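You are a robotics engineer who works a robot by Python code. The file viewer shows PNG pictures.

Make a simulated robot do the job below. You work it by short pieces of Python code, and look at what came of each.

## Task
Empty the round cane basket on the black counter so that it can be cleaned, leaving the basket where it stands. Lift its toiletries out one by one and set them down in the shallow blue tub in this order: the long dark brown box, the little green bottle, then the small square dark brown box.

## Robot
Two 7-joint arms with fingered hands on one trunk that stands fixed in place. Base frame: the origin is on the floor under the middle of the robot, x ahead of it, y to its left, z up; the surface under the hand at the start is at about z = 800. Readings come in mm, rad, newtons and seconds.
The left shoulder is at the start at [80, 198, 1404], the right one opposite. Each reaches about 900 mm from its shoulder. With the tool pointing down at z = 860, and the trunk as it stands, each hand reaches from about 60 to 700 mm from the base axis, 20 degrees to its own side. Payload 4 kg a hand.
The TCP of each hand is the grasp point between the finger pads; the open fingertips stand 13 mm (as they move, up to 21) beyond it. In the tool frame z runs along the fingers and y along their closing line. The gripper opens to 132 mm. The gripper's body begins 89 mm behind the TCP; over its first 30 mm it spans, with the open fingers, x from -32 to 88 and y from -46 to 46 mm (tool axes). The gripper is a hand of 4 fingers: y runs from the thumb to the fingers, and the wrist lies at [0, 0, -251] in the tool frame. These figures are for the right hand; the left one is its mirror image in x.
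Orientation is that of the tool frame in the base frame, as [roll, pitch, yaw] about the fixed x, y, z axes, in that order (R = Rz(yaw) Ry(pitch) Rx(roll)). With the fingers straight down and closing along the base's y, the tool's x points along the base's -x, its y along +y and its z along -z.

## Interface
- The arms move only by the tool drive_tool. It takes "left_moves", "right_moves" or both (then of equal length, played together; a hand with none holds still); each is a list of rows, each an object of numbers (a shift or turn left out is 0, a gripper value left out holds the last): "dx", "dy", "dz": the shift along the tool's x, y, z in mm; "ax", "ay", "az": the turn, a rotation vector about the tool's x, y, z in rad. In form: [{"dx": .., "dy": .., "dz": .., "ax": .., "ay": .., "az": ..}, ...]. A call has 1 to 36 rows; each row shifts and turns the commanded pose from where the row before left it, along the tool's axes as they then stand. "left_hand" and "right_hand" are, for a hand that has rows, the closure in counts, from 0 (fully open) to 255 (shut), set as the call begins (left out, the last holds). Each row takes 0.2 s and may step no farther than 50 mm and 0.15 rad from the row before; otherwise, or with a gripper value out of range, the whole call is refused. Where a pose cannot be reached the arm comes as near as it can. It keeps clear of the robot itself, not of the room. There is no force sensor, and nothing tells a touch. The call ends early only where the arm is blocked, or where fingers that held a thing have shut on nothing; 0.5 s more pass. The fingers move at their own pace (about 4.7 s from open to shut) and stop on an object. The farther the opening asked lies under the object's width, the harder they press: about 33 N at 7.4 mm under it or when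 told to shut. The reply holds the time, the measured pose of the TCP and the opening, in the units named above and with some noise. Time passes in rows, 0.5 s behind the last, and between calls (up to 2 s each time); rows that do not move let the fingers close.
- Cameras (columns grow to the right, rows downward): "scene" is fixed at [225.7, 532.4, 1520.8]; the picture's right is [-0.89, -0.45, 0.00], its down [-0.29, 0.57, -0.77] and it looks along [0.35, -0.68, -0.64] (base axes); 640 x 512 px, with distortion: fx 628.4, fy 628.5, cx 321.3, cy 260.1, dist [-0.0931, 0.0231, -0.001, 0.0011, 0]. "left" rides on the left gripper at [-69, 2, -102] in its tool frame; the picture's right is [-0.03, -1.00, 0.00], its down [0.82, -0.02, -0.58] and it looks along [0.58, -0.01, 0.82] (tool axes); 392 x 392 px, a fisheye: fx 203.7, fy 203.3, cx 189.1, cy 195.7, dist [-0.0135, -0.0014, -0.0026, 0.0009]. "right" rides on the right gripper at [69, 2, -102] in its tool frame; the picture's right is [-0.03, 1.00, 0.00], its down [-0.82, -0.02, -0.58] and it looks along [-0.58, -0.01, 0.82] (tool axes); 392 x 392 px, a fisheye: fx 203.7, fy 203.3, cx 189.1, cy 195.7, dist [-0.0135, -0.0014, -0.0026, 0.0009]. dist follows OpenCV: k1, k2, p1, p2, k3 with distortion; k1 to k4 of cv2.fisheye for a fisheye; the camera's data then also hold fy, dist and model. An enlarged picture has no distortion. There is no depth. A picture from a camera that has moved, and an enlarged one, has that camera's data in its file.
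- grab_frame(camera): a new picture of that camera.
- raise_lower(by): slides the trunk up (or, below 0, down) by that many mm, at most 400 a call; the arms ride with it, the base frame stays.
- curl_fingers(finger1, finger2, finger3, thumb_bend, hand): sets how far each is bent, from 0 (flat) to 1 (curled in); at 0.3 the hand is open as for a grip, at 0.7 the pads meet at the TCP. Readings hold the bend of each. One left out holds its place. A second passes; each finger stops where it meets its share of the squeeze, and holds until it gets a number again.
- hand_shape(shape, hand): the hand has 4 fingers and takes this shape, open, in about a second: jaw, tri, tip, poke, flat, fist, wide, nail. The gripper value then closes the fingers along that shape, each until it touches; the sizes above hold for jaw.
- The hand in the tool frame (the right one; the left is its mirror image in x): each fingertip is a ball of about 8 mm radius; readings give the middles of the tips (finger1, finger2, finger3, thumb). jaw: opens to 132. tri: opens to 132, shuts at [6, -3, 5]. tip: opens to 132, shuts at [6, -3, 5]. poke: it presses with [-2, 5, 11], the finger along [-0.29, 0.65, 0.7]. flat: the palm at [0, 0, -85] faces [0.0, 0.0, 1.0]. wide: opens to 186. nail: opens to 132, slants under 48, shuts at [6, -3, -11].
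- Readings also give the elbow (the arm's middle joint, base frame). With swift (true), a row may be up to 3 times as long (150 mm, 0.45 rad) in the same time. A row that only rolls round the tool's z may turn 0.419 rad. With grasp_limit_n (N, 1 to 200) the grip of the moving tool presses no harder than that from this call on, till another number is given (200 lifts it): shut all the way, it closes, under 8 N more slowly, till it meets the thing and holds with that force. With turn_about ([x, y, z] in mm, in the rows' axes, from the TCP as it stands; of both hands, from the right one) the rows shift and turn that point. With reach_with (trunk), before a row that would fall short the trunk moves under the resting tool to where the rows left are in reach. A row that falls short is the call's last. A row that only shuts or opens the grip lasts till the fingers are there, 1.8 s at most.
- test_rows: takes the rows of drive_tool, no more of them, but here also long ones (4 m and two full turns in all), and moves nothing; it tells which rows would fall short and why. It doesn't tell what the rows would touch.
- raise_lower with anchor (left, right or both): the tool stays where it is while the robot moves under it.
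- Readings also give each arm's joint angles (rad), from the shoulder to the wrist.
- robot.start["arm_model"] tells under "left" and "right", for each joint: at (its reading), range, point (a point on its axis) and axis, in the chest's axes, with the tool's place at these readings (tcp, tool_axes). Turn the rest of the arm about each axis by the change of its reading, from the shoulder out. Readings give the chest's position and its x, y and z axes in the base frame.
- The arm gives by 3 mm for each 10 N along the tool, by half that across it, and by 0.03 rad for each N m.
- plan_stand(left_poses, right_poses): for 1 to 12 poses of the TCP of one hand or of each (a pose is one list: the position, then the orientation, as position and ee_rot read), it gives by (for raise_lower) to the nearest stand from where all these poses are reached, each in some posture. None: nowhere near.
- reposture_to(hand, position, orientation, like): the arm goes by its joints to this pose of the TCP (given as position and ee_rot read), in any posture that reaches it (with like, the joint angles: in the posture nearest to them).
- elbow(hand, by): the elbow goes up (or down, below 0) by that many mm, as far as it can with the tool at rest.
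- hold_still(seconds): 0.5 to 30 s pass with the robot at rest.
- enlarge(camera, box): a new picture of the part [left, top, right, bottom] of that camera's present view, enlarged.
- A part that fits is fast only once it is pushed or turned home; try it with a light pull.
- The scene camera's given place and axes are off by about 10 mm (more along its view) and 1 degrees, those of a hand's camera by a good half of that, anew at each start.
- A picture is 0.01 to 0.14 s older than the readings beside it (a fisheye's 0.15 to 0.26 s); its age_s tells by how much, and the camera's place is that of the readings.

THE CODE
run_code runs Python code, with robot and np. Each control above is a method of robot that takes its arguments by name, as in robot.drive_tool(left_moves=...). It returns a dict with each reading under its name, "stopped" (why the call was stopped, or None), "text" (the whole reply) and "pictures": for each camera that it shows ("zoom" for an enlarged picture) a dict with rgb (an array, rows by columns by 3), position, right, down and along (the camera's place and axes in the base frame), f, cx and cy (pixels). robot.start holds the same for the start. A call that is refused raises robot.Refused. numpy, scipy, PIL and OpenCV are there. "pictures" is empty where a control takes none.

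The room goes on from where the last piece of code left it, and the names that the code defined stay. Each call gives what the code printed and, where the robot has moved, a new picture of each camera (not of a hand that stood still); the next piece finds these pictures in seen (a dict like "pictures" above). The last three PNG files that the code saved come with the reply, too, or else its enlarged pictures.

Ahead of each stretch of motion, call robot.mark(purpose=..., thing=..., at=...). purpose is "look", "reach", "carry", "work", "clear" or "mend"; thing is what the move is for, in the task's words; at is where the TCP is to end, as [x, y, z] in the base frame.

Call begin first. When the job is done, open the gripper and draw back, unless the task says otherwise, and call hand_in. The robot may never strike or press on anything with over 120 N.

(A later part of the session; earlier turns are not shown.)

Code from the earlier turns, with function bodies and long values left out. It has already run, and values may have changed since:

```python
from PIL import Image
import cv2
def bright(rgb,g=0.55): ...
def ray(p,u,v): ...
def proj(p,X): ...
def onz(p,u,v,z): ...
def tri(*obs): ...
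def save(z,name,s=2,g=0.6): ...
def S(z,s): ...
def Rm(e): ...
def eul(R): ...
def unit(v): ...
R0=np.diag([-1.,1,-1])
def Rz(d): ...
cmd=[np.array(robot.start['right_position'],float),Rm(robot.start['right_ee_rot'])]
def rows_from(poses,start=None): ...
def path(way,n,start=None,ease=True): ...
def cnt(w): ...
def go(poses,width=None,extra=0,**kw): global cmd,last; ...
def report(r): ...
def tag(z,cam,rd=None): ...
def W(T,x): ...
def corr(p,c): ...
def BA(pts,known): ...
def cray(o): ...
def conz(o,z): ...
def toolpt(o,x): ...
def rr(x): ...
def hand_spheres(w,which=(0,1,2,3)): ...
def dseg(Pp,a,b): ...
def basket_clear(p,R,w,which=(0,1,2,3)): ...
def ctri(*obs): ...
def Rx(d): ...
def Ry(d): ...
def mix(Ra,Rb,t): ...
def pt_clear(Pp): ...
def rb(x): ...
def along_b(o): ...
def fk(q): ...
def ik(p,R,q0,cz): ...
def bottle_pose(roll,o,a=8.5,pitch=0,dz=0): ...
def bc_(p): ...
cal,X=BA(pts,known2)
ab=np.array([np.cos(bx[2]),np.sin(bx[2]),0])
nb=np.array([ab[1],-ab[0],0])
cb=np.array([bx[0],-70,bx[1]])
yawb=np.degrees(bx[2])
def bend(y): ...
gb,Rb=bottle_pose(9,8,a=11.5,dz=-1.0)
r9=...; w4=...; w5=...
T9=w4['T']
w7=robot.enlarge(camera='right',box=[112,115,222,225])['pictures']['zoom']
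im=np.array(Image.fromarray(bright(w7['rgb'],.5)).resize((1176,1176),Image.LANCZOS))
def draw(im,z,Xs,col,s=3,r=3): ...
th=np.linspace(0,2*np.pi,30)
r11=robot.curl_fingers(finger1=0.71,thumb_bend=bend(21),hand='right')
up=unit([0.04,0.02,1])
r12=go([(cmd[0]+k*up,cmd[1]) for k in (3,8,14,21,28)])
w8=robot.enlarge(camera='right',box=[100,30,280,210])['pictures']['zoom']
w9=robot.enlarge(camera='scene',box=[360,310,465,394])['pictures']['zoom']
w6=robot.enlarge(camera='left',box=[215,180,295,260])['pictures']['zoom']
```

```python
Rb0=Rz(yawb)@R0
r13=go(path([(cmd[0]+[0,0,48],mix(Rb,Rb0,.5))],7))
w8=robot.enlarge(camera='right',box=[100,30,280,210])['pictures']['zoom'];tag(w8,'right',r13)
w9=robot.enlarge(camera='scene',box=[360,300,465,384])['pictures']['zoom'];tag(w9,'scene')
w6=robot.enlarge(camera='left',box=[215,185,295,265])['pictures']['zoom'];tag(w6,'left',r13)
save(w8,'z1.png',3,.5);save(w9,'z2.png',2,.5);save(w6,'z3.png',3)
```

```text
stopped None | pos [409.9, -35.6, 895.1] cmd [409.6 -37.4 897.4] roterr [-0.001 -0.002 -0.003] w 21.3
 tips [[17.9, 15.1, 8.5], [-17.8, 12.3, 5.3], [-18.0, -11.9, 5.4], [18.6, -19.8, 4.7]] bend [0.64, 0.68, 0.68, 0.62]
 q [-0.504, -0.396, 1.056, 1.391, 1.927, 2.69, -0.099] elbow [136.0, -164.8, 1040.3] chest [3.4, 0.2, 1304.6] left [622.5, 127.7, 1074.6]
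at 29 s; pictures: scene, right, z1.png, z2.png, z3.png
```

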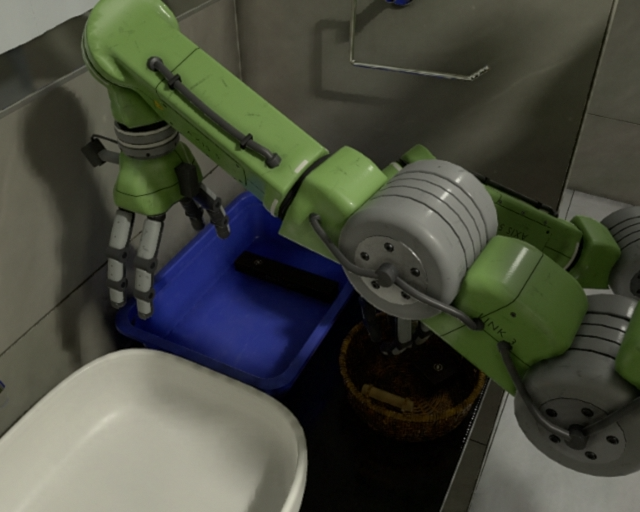

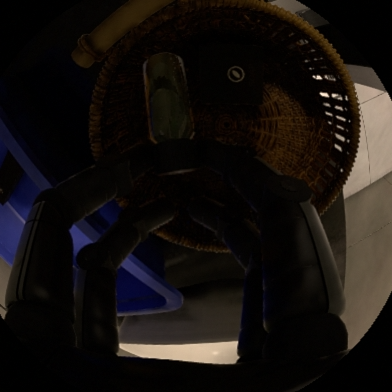

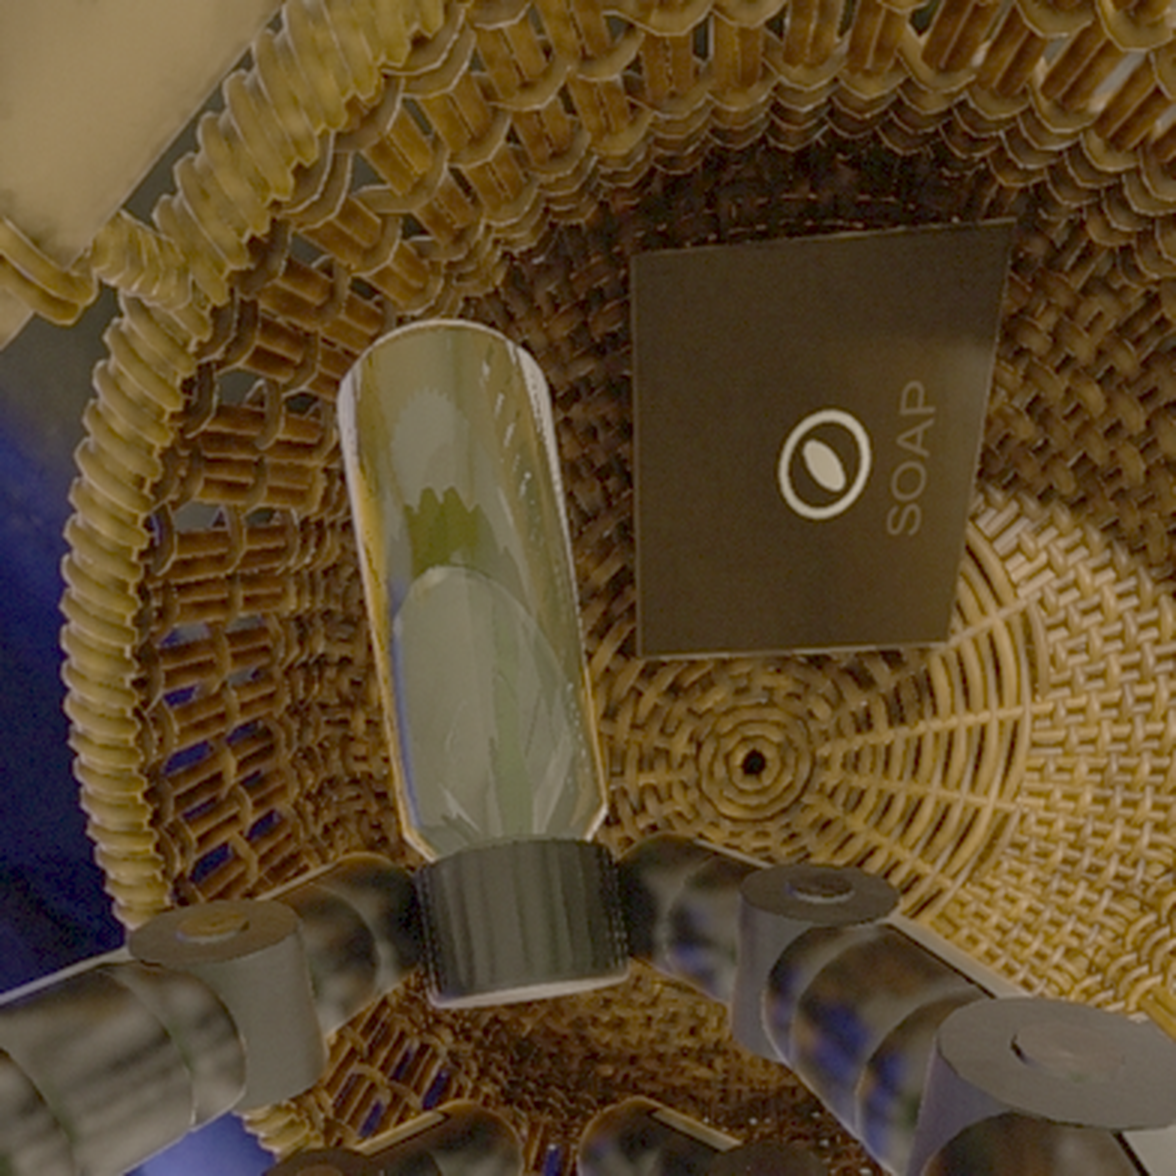

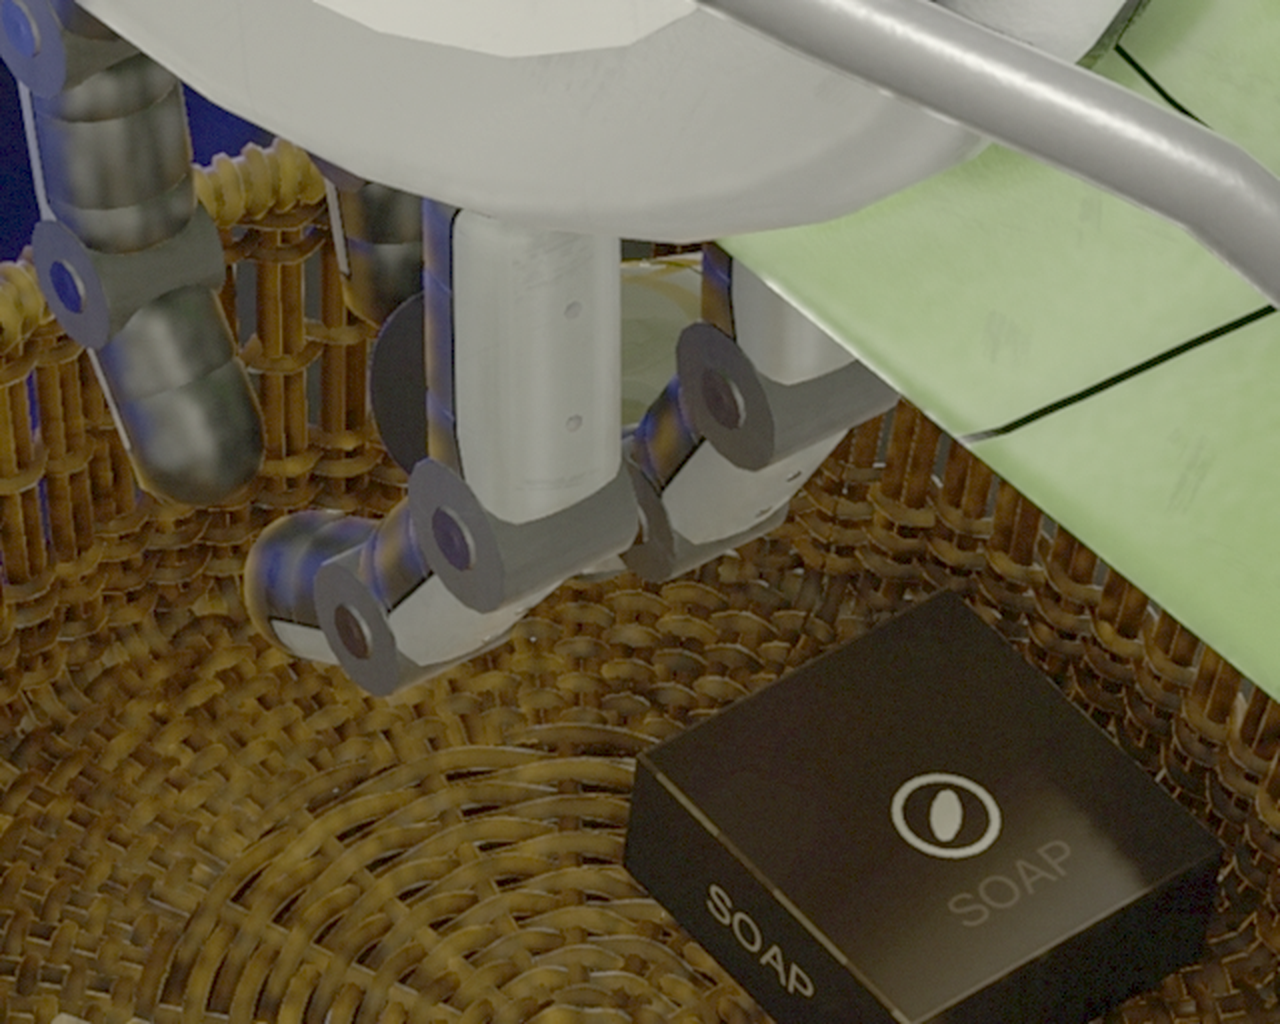

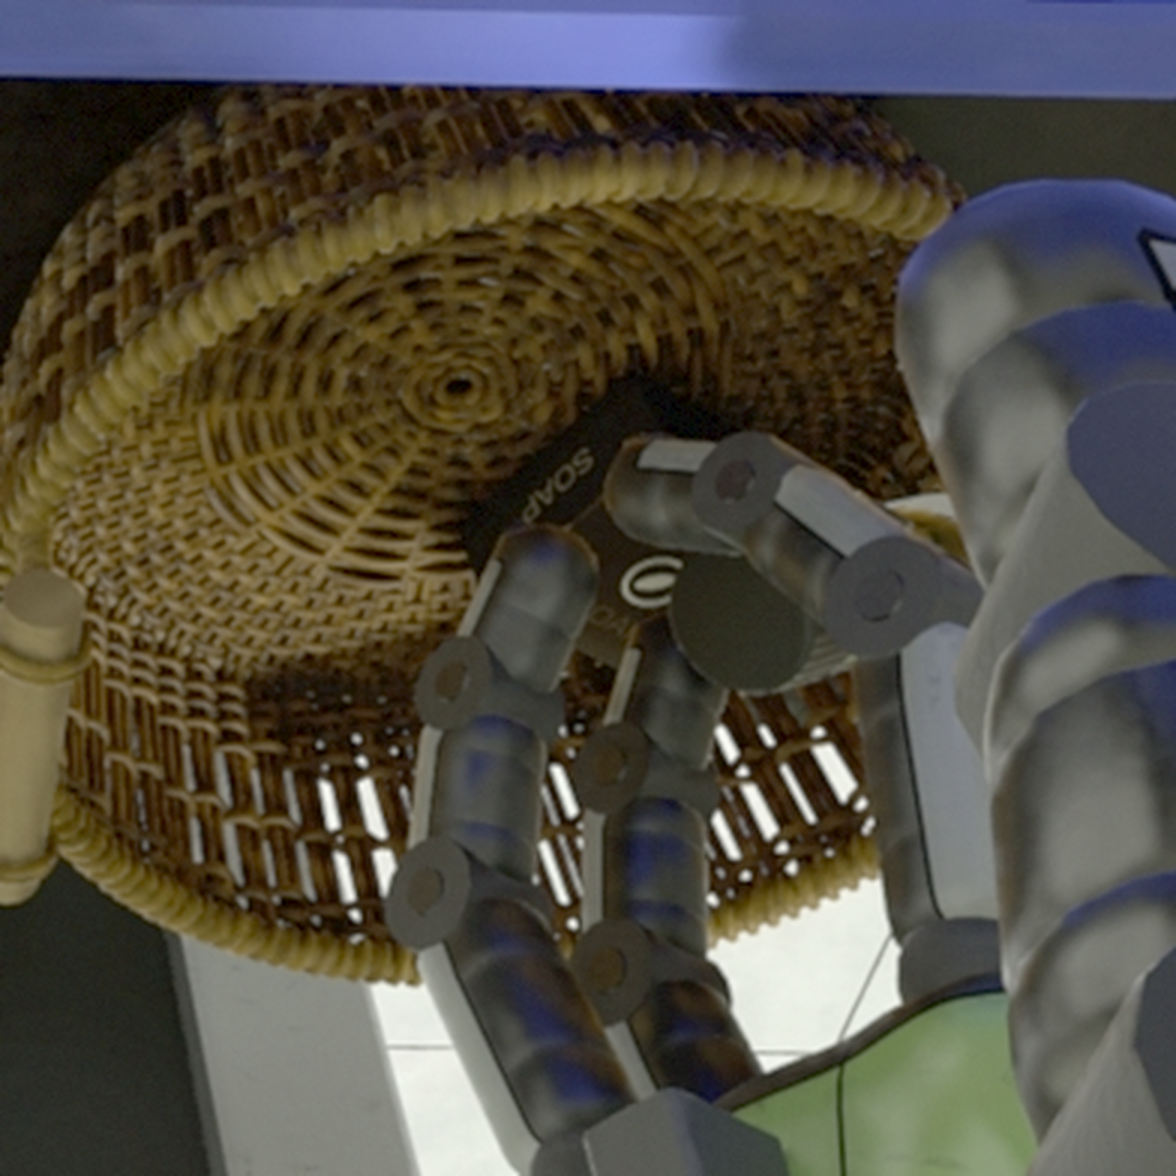

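```python
Rc=cmd[1]; pb=np.array([670,-50,823.5])
pp=path([([440,-42,962],Rc),([530,-50,975],Rc),([630,-58,960],Rc),(pb-12*ab+[0,0,42],Rc)],20)
t=robot.test_rows(right_moves=rows_from(pp+[(pb,Rc)]))['text'];print(t)
W8,W9=S(w8,3),S(w9,2)
soapobs={'s1':[W8(640,658),W9(639,752)],'s2':[W8(948,644),W9(906,1022)],'s3':[W8(1016,219),W9(1228,853)],'s4':[W8(633,256),W9(950,589)]}
if t.startswith('every'):
    robot.mark(purpose='carry',thing='the little green bottle',at=[float(x) for x in pb])
    r14=go(pp)
    x1=robot.enlarge(camera='right',box=[100,30,280,210])['pictures']['zoom'];tag(x1,'right',r14)
    x2=robot.enlarge(camera='scene',box=[180,230,330,350])['pictures']['zoom'];tag(x2,'scene')
    x3=robot.enlarge(camera='left',box=[255,55,365,165])['pictures']['zoom'];tag(x3,'left',r14)
    save(x1,'z1.png',3,.5);save(x2,'z2.png',2,.5);save(x3,'z3.png',3)
```

```text
every row is in reach
right fingertips at the last pose, as now bent (base frame): [[647.0, -56.0, 812.0], [670.0, -28.0, 817.0], [690.0, -41.0, 819.0], [677.0, -76.0, 819.0]]
stopped None | pos [663.2, -60.8, 864.8] cmd [663.5 -60.1 865.5] roterr [-0.001 -0.001  0.002] w 21.3
 tips [[18.3, 16.2, 8.7], [-17.8, 12.3, 5.3], [-18.0, -11.9, 5.4], [18.6, -19.8, 4.7]] bend [0.64, 0.68, 0.68, 0.62]
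 q [-0.257, 0.756, 0.227, 0.703, 2.426, 1.991, 0.166] elbow [346.5, -128.1, 1119.9] chest [5.2, 0.1, 1305.2] left [622.8, 127.8, 1074.4]
at 34 s; pictures: scene, right, z1.png, z2.png, z3.png
```

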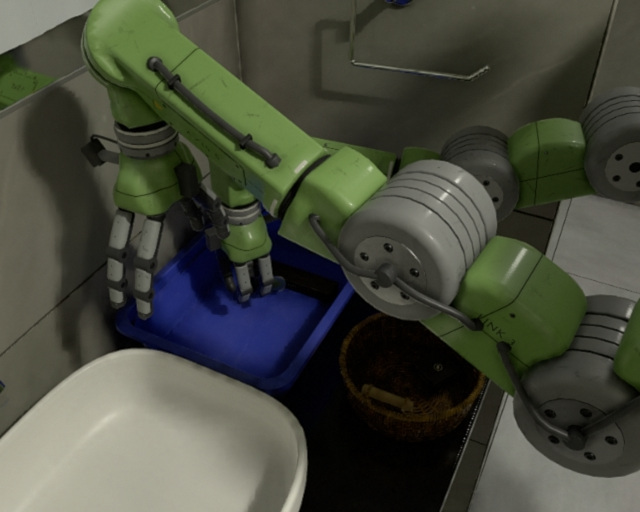

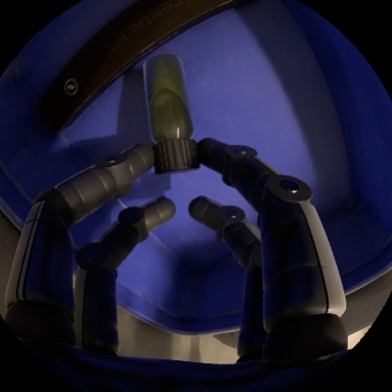

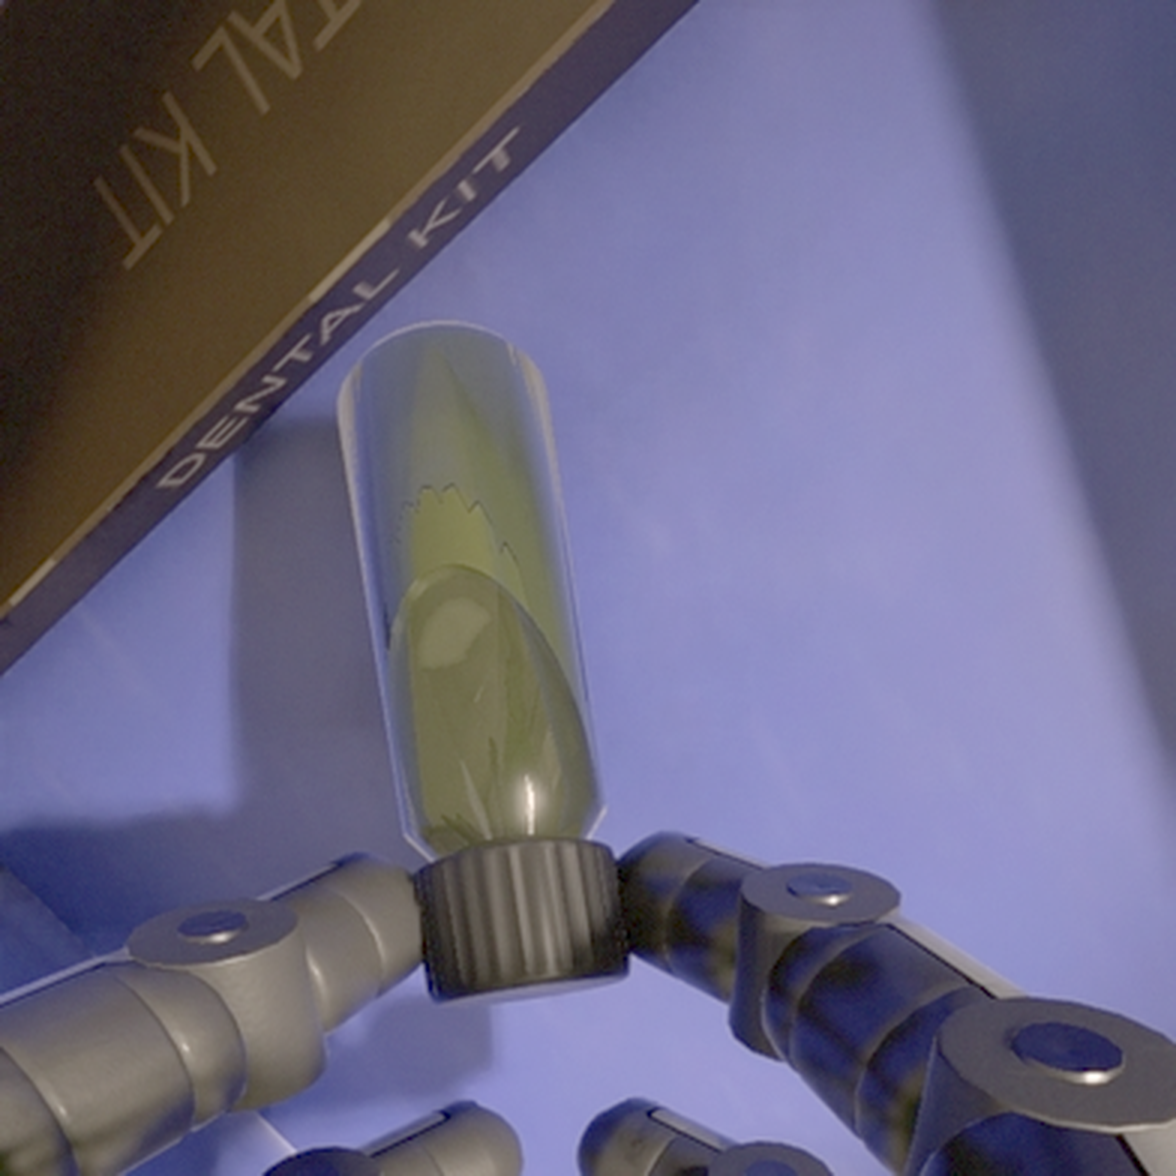

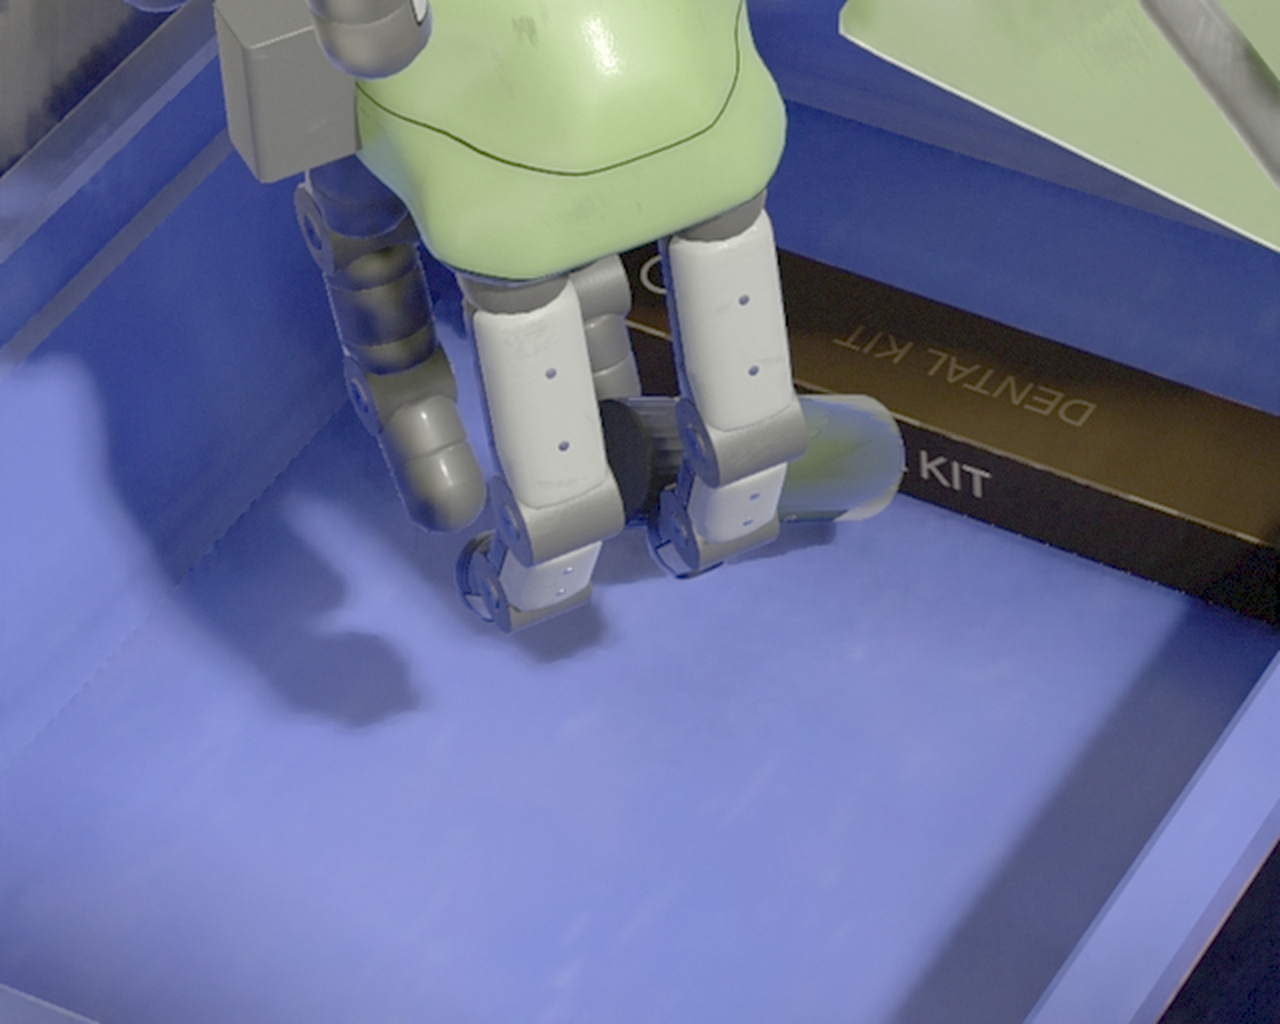

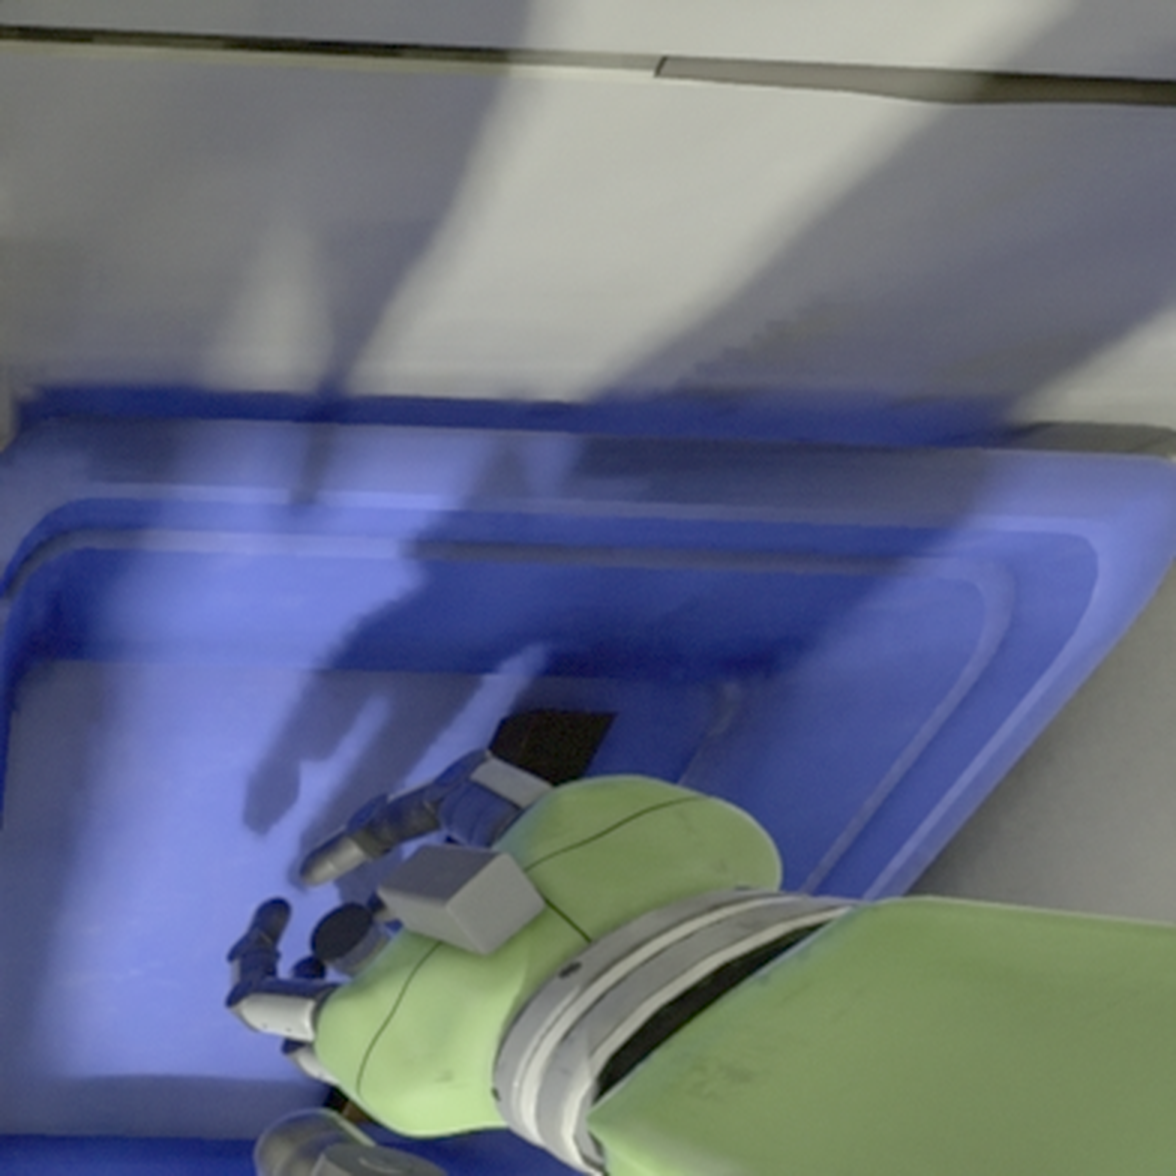

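```python
Rd=Rb0@Rx(2)
p0=cmd[0].copy()
prof=[(0,-6),(0.5,-13),(4,-20),(7,-27),(9.5,-33),(11,-38),(11.8,-41),(12,-42)]
pp=[(p0+a*ab+[0,0,z],mix(Rc,Rd,min(1,(i+1)/3))) for i,(a,z) in enumerate(prof)]
t=robot.test_rows(right_moves=rows_from(pp))['text'];print(t)
if t.startswith('every'):
    r15=go(pp)
    x1=robot.enlarge(camera='right',box=[100,30,280,210])['pictures']['zoom'];tag(x1,'right',r15)
    x2=robot.enlarge(camera='scene',box=[205,255,315,343])['pictures']['zoom'];tag(x2,'scene')
    x3=robot.enlarge(camera='scene',box=[365,320,475,408])['pictures']['zoom'];tag(x3,'scene')
    save(x1,'z1.png',3,.5);save(x2,'z2.png',2,.5);save(x3,'z3.png',2,.5)
```

```text
every row is in reach
right fingertips at the last pose, as now bent (base frame): [[647.0, -56.0, 813.0], [670.0, -28.0, 817.0], [690.0, -41.0, 818.0], [677.0, -76.0, 818.0]]
stopped None | pos [669.8, -48.1, 823.9] cmd [670.  -50.  823.5] roterr [ 0.005 -0.002  0.002] w 21.1
 tips [[17.8, 14.1, 10.6], [-17.8, 12.3, 5.3], [-18.0, -11.9, 5.4], [18.5, -21.8, 5.4]] bend [0.65, 0.68, 0.68, 0.62]
 q [-0.258, 0.99, -0.017, 0.485, 2.59, 1.714, 0.309] elbow [369.7, -117.9, 1147.7] chest [5.0, 0.1, 1305.3] left [622.7, 127.8, 1074.5]
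at 37 s; pictures: scene, right, z1.png, z2.png, z3.png
```

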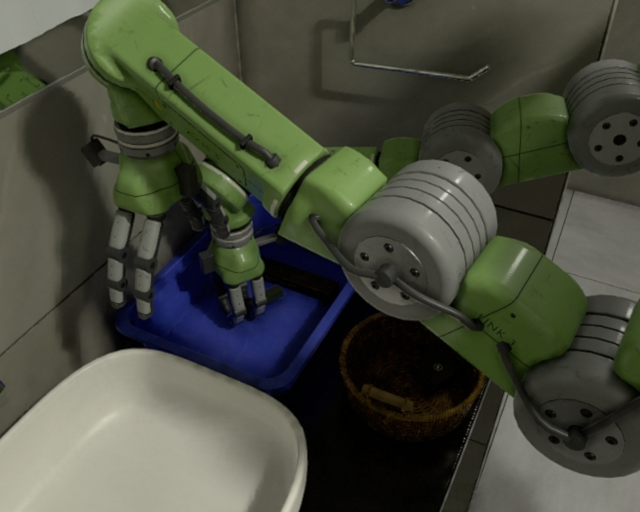

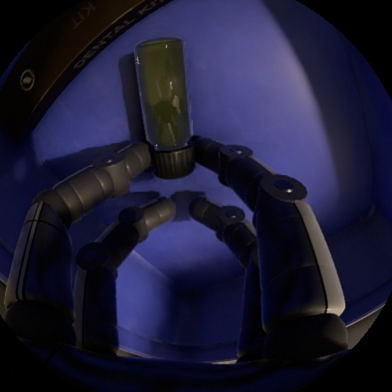

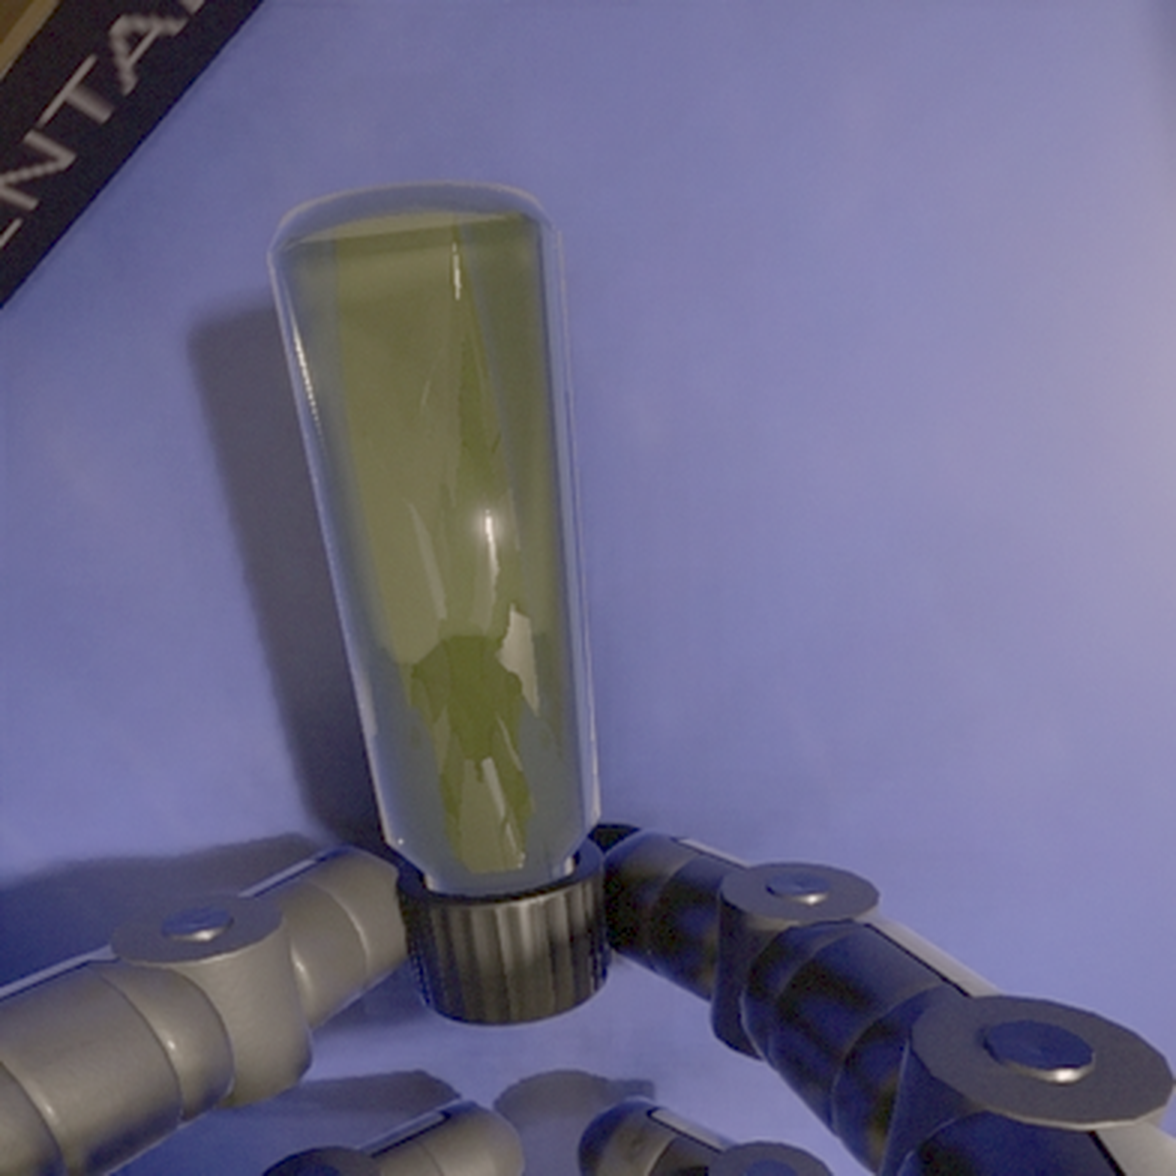

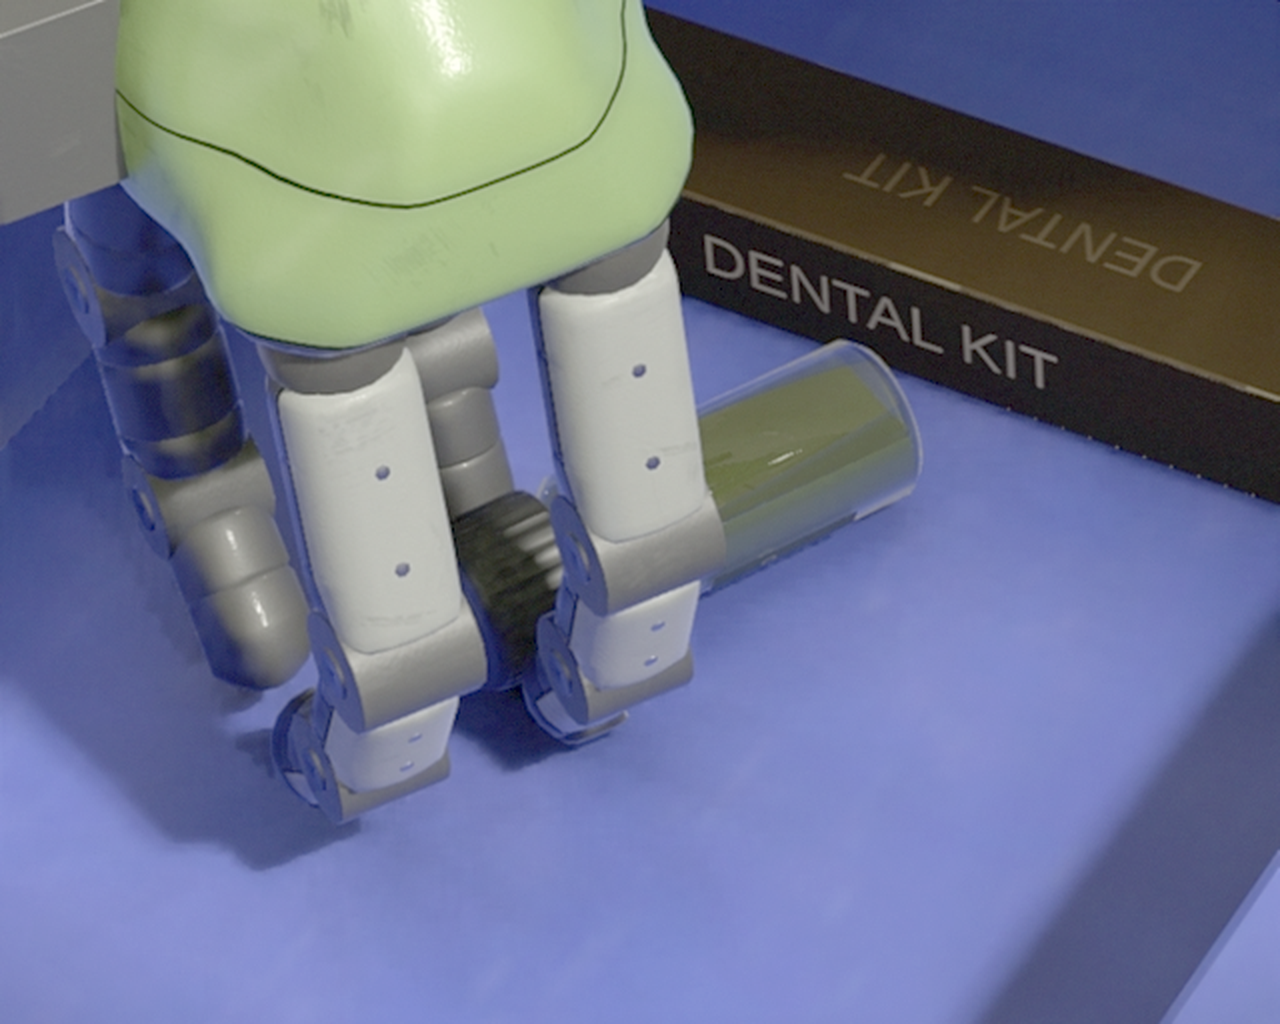

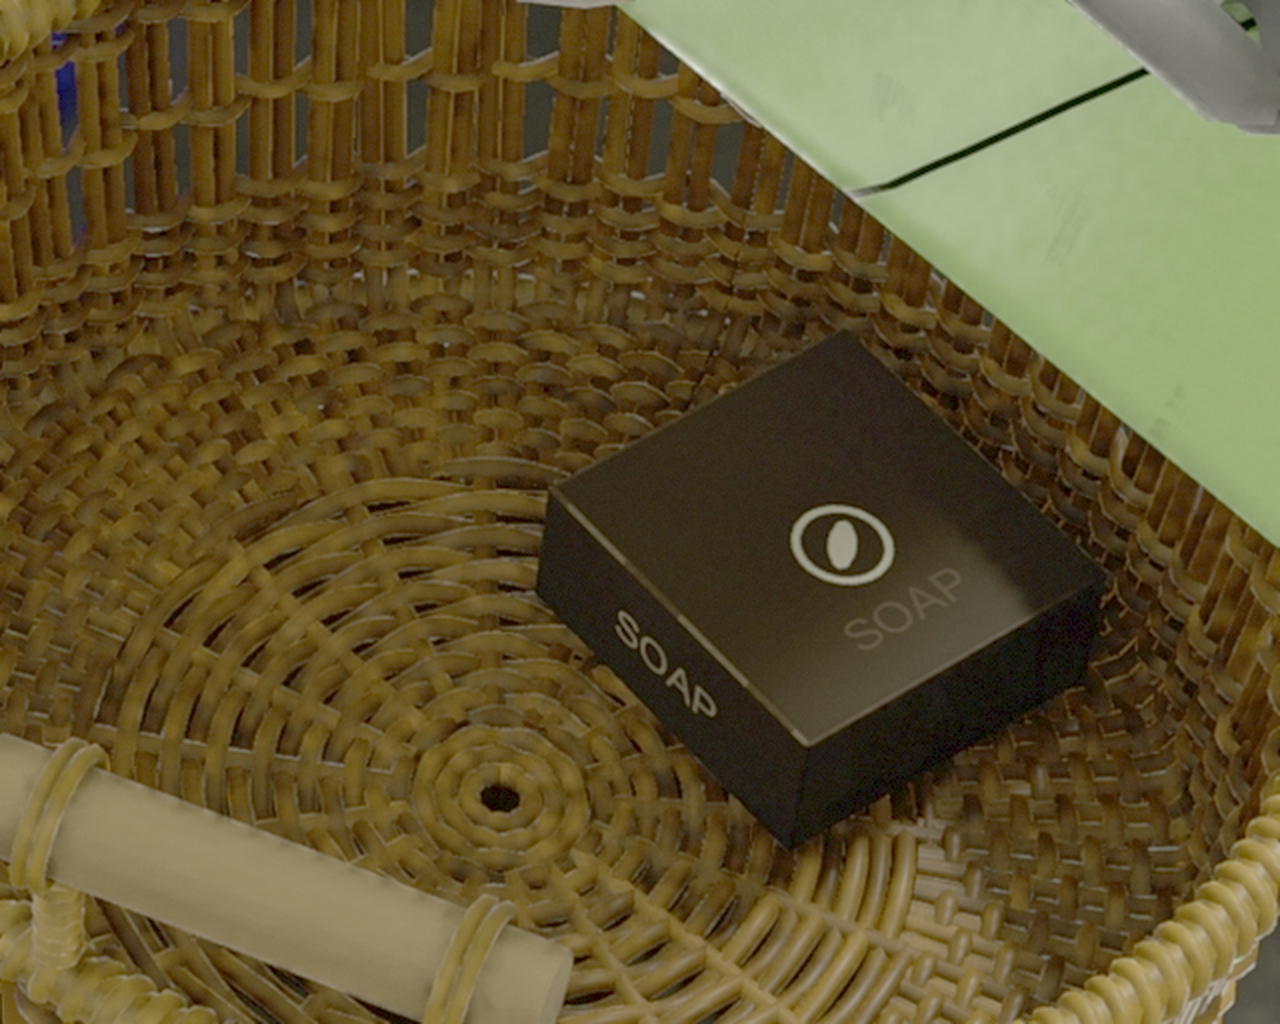

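```python
robot.mark(purpose='clear',thing='the little green bottle',at=[float(x) for x in cmd[0]])
r16=robot.curl_fingers(finger1=bend(24),thumb_bend=bend(31),finger2=bend(22),finger3=bend(22),hand='right'); report(r16)
X3=S(x3,2)
so={'s1':[W8(640,658),X3(550,486)],'s2':[W8(948,644),X3(806,744)],'s3':[W8(1016,219),X3(1112,583)],'s4':[W8(633,256),X3(847,330)]}
sp={k:ctri(*v) for k,v in so.items()}; print(sp); sp={k:v[0] for k,v in sp.items()}
sc=np.mean(list(sp.values()),axis=0); e1=sp['s1']+sp['s2']-sp['s3']-sp['s4']; e2=sp['s1']+sp['s4']-sp['s2']-sp['s3']
yaws=(np.degrees(np.arctan2(e1[1],e1[0]))+np.degrees(np.arctan2(e2[1],e2[0]))+90)/2; print(sc,yaws,np.linalg.norm(e1)/2,np.linalg.norm(e2)/2)
as_=Rz(yaws)[:,0]
for sh in (0,2,4,14,18):
    for pitch in (0,5,10,14):
        R=Rz(yaws)@R0@Ry(pitch); g=np.r_[sc[:2],0]+sh*as_+[0,0,816.5+18*np.sin(np.radians(pitch))]-5*R[:,2]
        print(sh,pitch,g.round(1),np.min([basket_clear(g-t*R[:,2],R,60) for t in range(0,80,4)],axis=0),basket_clear(g,R,60,which=()))
x2=robot.enlarge(camera='scene',box=[205,255,315,343])['pictures']['zoom'];save(x2,'z2.png',1,.5)
```

```text
stopped None | pos [668.2, -48.6, 825.8] cmd [670.  -50.  823.5] roterr [ 0.003 -0.002  0.001] w 38.2
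 tips [[18.3, 19.9, 11.1], [-17.9, 22.6, 5.4], [-17.4, -22.5, 5.0], [18.6, -32.4, 5.1]] bend [0.61, 0.61, 0.61, 0.55]
 q [-0.258, 0.977, -0.005, 0.496, 2.585, 1.731, 0.302] elbow [368.3, -119.7, 1147.2] chest [3.5, 1.1, 1304.6] left [622.0, 128.2, 1074.8]
{'s1': (array([383. , -62.8, 828.1]), [0.7, 0.7]), 's2': (array([340.9, -38. , 827.6]), [0.8, 0.8]), 's3': (array([315.2, -80.4, 825.8]), [1.1, 1.1]), 's4': (array([ 358. , -104.9,  827.6]), [1.0, 1.0])}
[349.275 -71.525 827.275] 59.44661493554191 49.28496220958276 49.10140018370149
0 0 [349.3 -71.5 821.5] [-6.1 -3.9 78.2 -5.1  2.2] [ 41.3  43.5 176.3  17.9 102.5]
0 5 [349.5 -71.1 823. ] [-2.1 -1.9 71.1  0.6  2.2] [ 45.6  47.8 168.6  20.1 109.9]
0 10 [349.7 -70.8 824.5] [ 0.9  0.1 63.5  6.   2.2] [ 50.9  53.1 160.8  24.6 116.5]
0 14 [349.9 -70.5 825.7] [ 3.5  1.6 57.2  9.9  2.2] [ 55.6  57.8 154.4  29.3 121. ]
2 0 [350.3 -69.8 821.5] [-4.6 -2.4 76.2 -3.4  2.2] [ 40.6  42.8 174.5  17.  102.5]
2 5 [350.5 -69.4 823. ] [-0.7 -0.3 69.2  2.4  2.2] [ 45.3  47.5 166.8  19.7 109.9]
2 10 [350.7 -69.1 824.5] [ 2.3  1.6 61.6  7.7  2.2] [ 50.9  53.1 159.   24.6 116.5]
2 14 [350.9 -68.8 825.7] [ 4.9  3.2 55.3 11.6  2.2] [ 55.7  57.9 152.7  29.6 121. ]
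4 0 [351.3 -68.1 821.5] [-3.2 -1.  74.3 -1.7  2.2] [ 39.9  42.1 172.7  16.2 102.5]
4 5 [351.5 -67.7 823. ] [ 0.7  1.2 67.2  4.1  2.2] [ 45.   47.2 165.   19.4 109.9]
4 10 [351.7 -67.3 824.5] [ 3.8  3.1 59.7  9.4  2.2] [ 50.9  53.1 157.2  24.7 116.5]
4 14 [351.9 -67.  825.7] [ 6.2  4.6 53.4 13.3  2.2] [ 56.   58.2 150.9  30.1 121. ]
14 0 [356.4 -59.5 821.5] [ 3.9  6.1 64.6  6.9  2.2] [ 37.6  39.8 163.6  13.4 102.5]
14 5 [356.6 -59.1 823. ] [ 7.4  8.5 57.6 12.7  2.2] [ 44.3  46.5 156.1  19.1 109.9]
14 10 [356.8 -58.7 824.5] [10.4 10.3 50.3 17.9  2.2] [ 51.6  53.8 148.5  26.5 116.5]
14 14 [357.  -58.4 825.7] [12.6 11.7 44.3 21.7  2.2] [ 57.8  60.  142.4  33.1 121. ]
18 0 [358.4 -56.  821.5] [ 6.6  8.7 60.7 10.4  2.2] [ 37.1  39.3 160.   12.9 102.5]
18 5 [358.6 -55.6 823. ] [ 9.8 11.3 53.8 16.1  2.2] [ 44.5  46.7 152.5  19.6 109.9]
18 10 [358.9 -55.3 824.5] [12.8 13.  46.6 21.3  2.2] [ 52.3  54.5 145.   27.7 116.5]
18 14 [359.  -55.  825.7] [14.8 14.3 40.6 25.1  2.2] [ 58.8  61.  139.   34.8 121. ]
at 39 s; pictures: scene, right, z2.png
```

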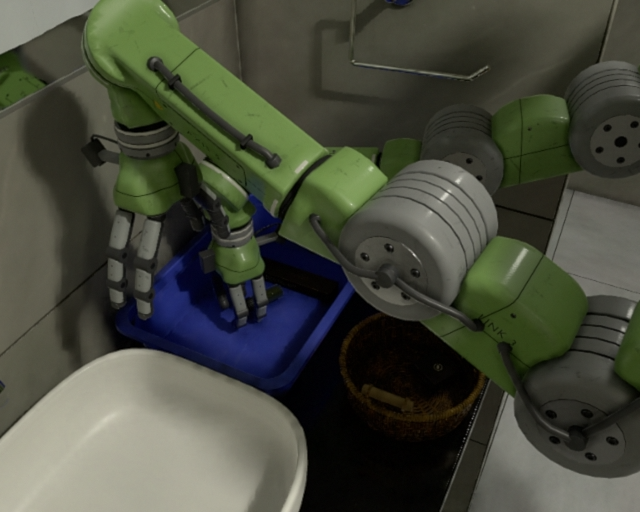

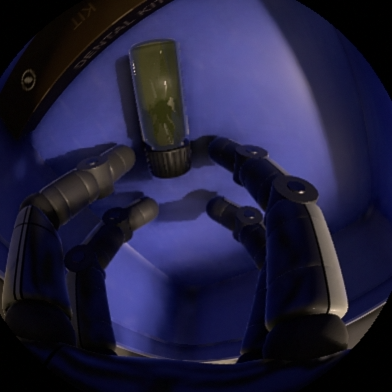

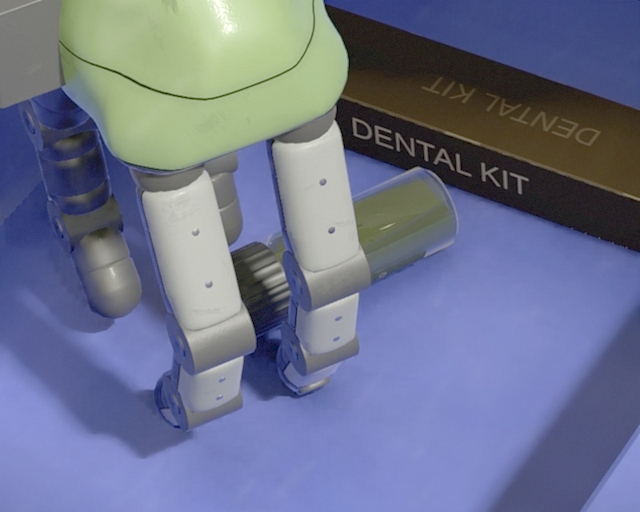

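```python
Rs=Rz(yaws)@R0@Ry(2); gs=np.r_[sc[:2],818.5]-Rs@np.array([18,0,5])
pres=gs+[0,0,42]
p0=cmd[0].copy()
pp=path([(p0+[-2,0,55],cmd[1]),([580,-50,926],mix(cmd[1],Rs,.4)),([460,-48,926],Rs),([372,-50,905],Rs),(pres,Rs)],21)
print([(p.round().tolist(),float(basket_clear(p,R,62)[:4].min())) for p,R in pp])
t=robot.test_rows(right_moves=rows_from(pp+[(gs,Rs)]))['text'];print(t)
if t.startswith('every'):
    robot.mark(purpose='reach',thing='the small square dark brown box',at=[float(x) for x in gs])
    r17=go(pp,width=61)
    x1=robot.enlarge(camera='right',box=[95,30,285,220])['pictures']['zoom'];tag(x1,'right',r17)
    x2=robot.enlarge(camera='scene',box=[350,300,490,412])['pictures']['zoom'];tag(x2,'scene')
    x4=robot.enlarge(camera='scene',box=[190,230,350,358])['pictures']['zoom'];tag(x4,'scene')
    save(x1,'z1.png',3,.5);save(x2,'z2.png',2,.5);save(x4,'z3.png',2,.5)
```

```text
[([670.0, -50.0, 831.0], 125.8), ([670.0, -50.0, 843.0], 126.8), ([669.0, -50.0, 857.0], 129.1), ([669.0, -50.0, 872.0], 131.5), ([666.0, -50.0, 885.0], 131.7), ([652.0, -50.0, 900.0], 122.9), ([629.0, -50.0, 914.0], 107.2), ([600.0, -50.0, 923.0], 86.5), ([573.0, -50.0, 926.0], 66.3), ([546.0, -50.0, 926.0], 49.5), ([518.0, -49.0, 926.0], 41.4), ([490.0, -48.0, 926.0], 40.6), ([463.0, -48.0, 926.0], 47.7), ([436.0, -48.0, 924.0], 39.5), ([409.0, -49.0, 920.0], 37.5), ([387.0, -49.0, 913.0], 29.7), ([374.0, -50.0, 906.0], 26.8), ([366.0, -51.0, 897.0], 22.8), ([362.0, -53.0, 884.0], 18.0), ([359.0, -55.0, 873.0], 15.2), ([359.0, -56.0, 865.0], 13.3)]
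every row is in reach
right fingertips at the last pose, as now bent (base frame): [[332.0, -60.0, 811.0], [348.0, -28.0, 816.0], [387.0, -51.0, 816.0], [378.0, -87.0, 817.0]]
stopped None | pos [357.9, -54.6, 861.9] cmd [358.5 -55.9 864.9] roterr [-0.003 -0.002  0.001] w 61.0
 tips [[18.0, 39.3, 4.8], [-17.1, 37.9, 5.1], [-18.0, -38.8, 5.5], [17.7, -38.1, 4.9]] bend [0.51, 0.51, 0.51, 0.52]
 q [-0.492, -0.501, 0.951, 1.543, 1.955, 2.723, -0.15] elbow [103.2, -188.8, 1026.1] chest [4.0, -1.0, 1304.9] left [622.7, 127.6, 1074.5]
at 44 s; pictures: scene, right, z1.png, z2.png, z3.png
```

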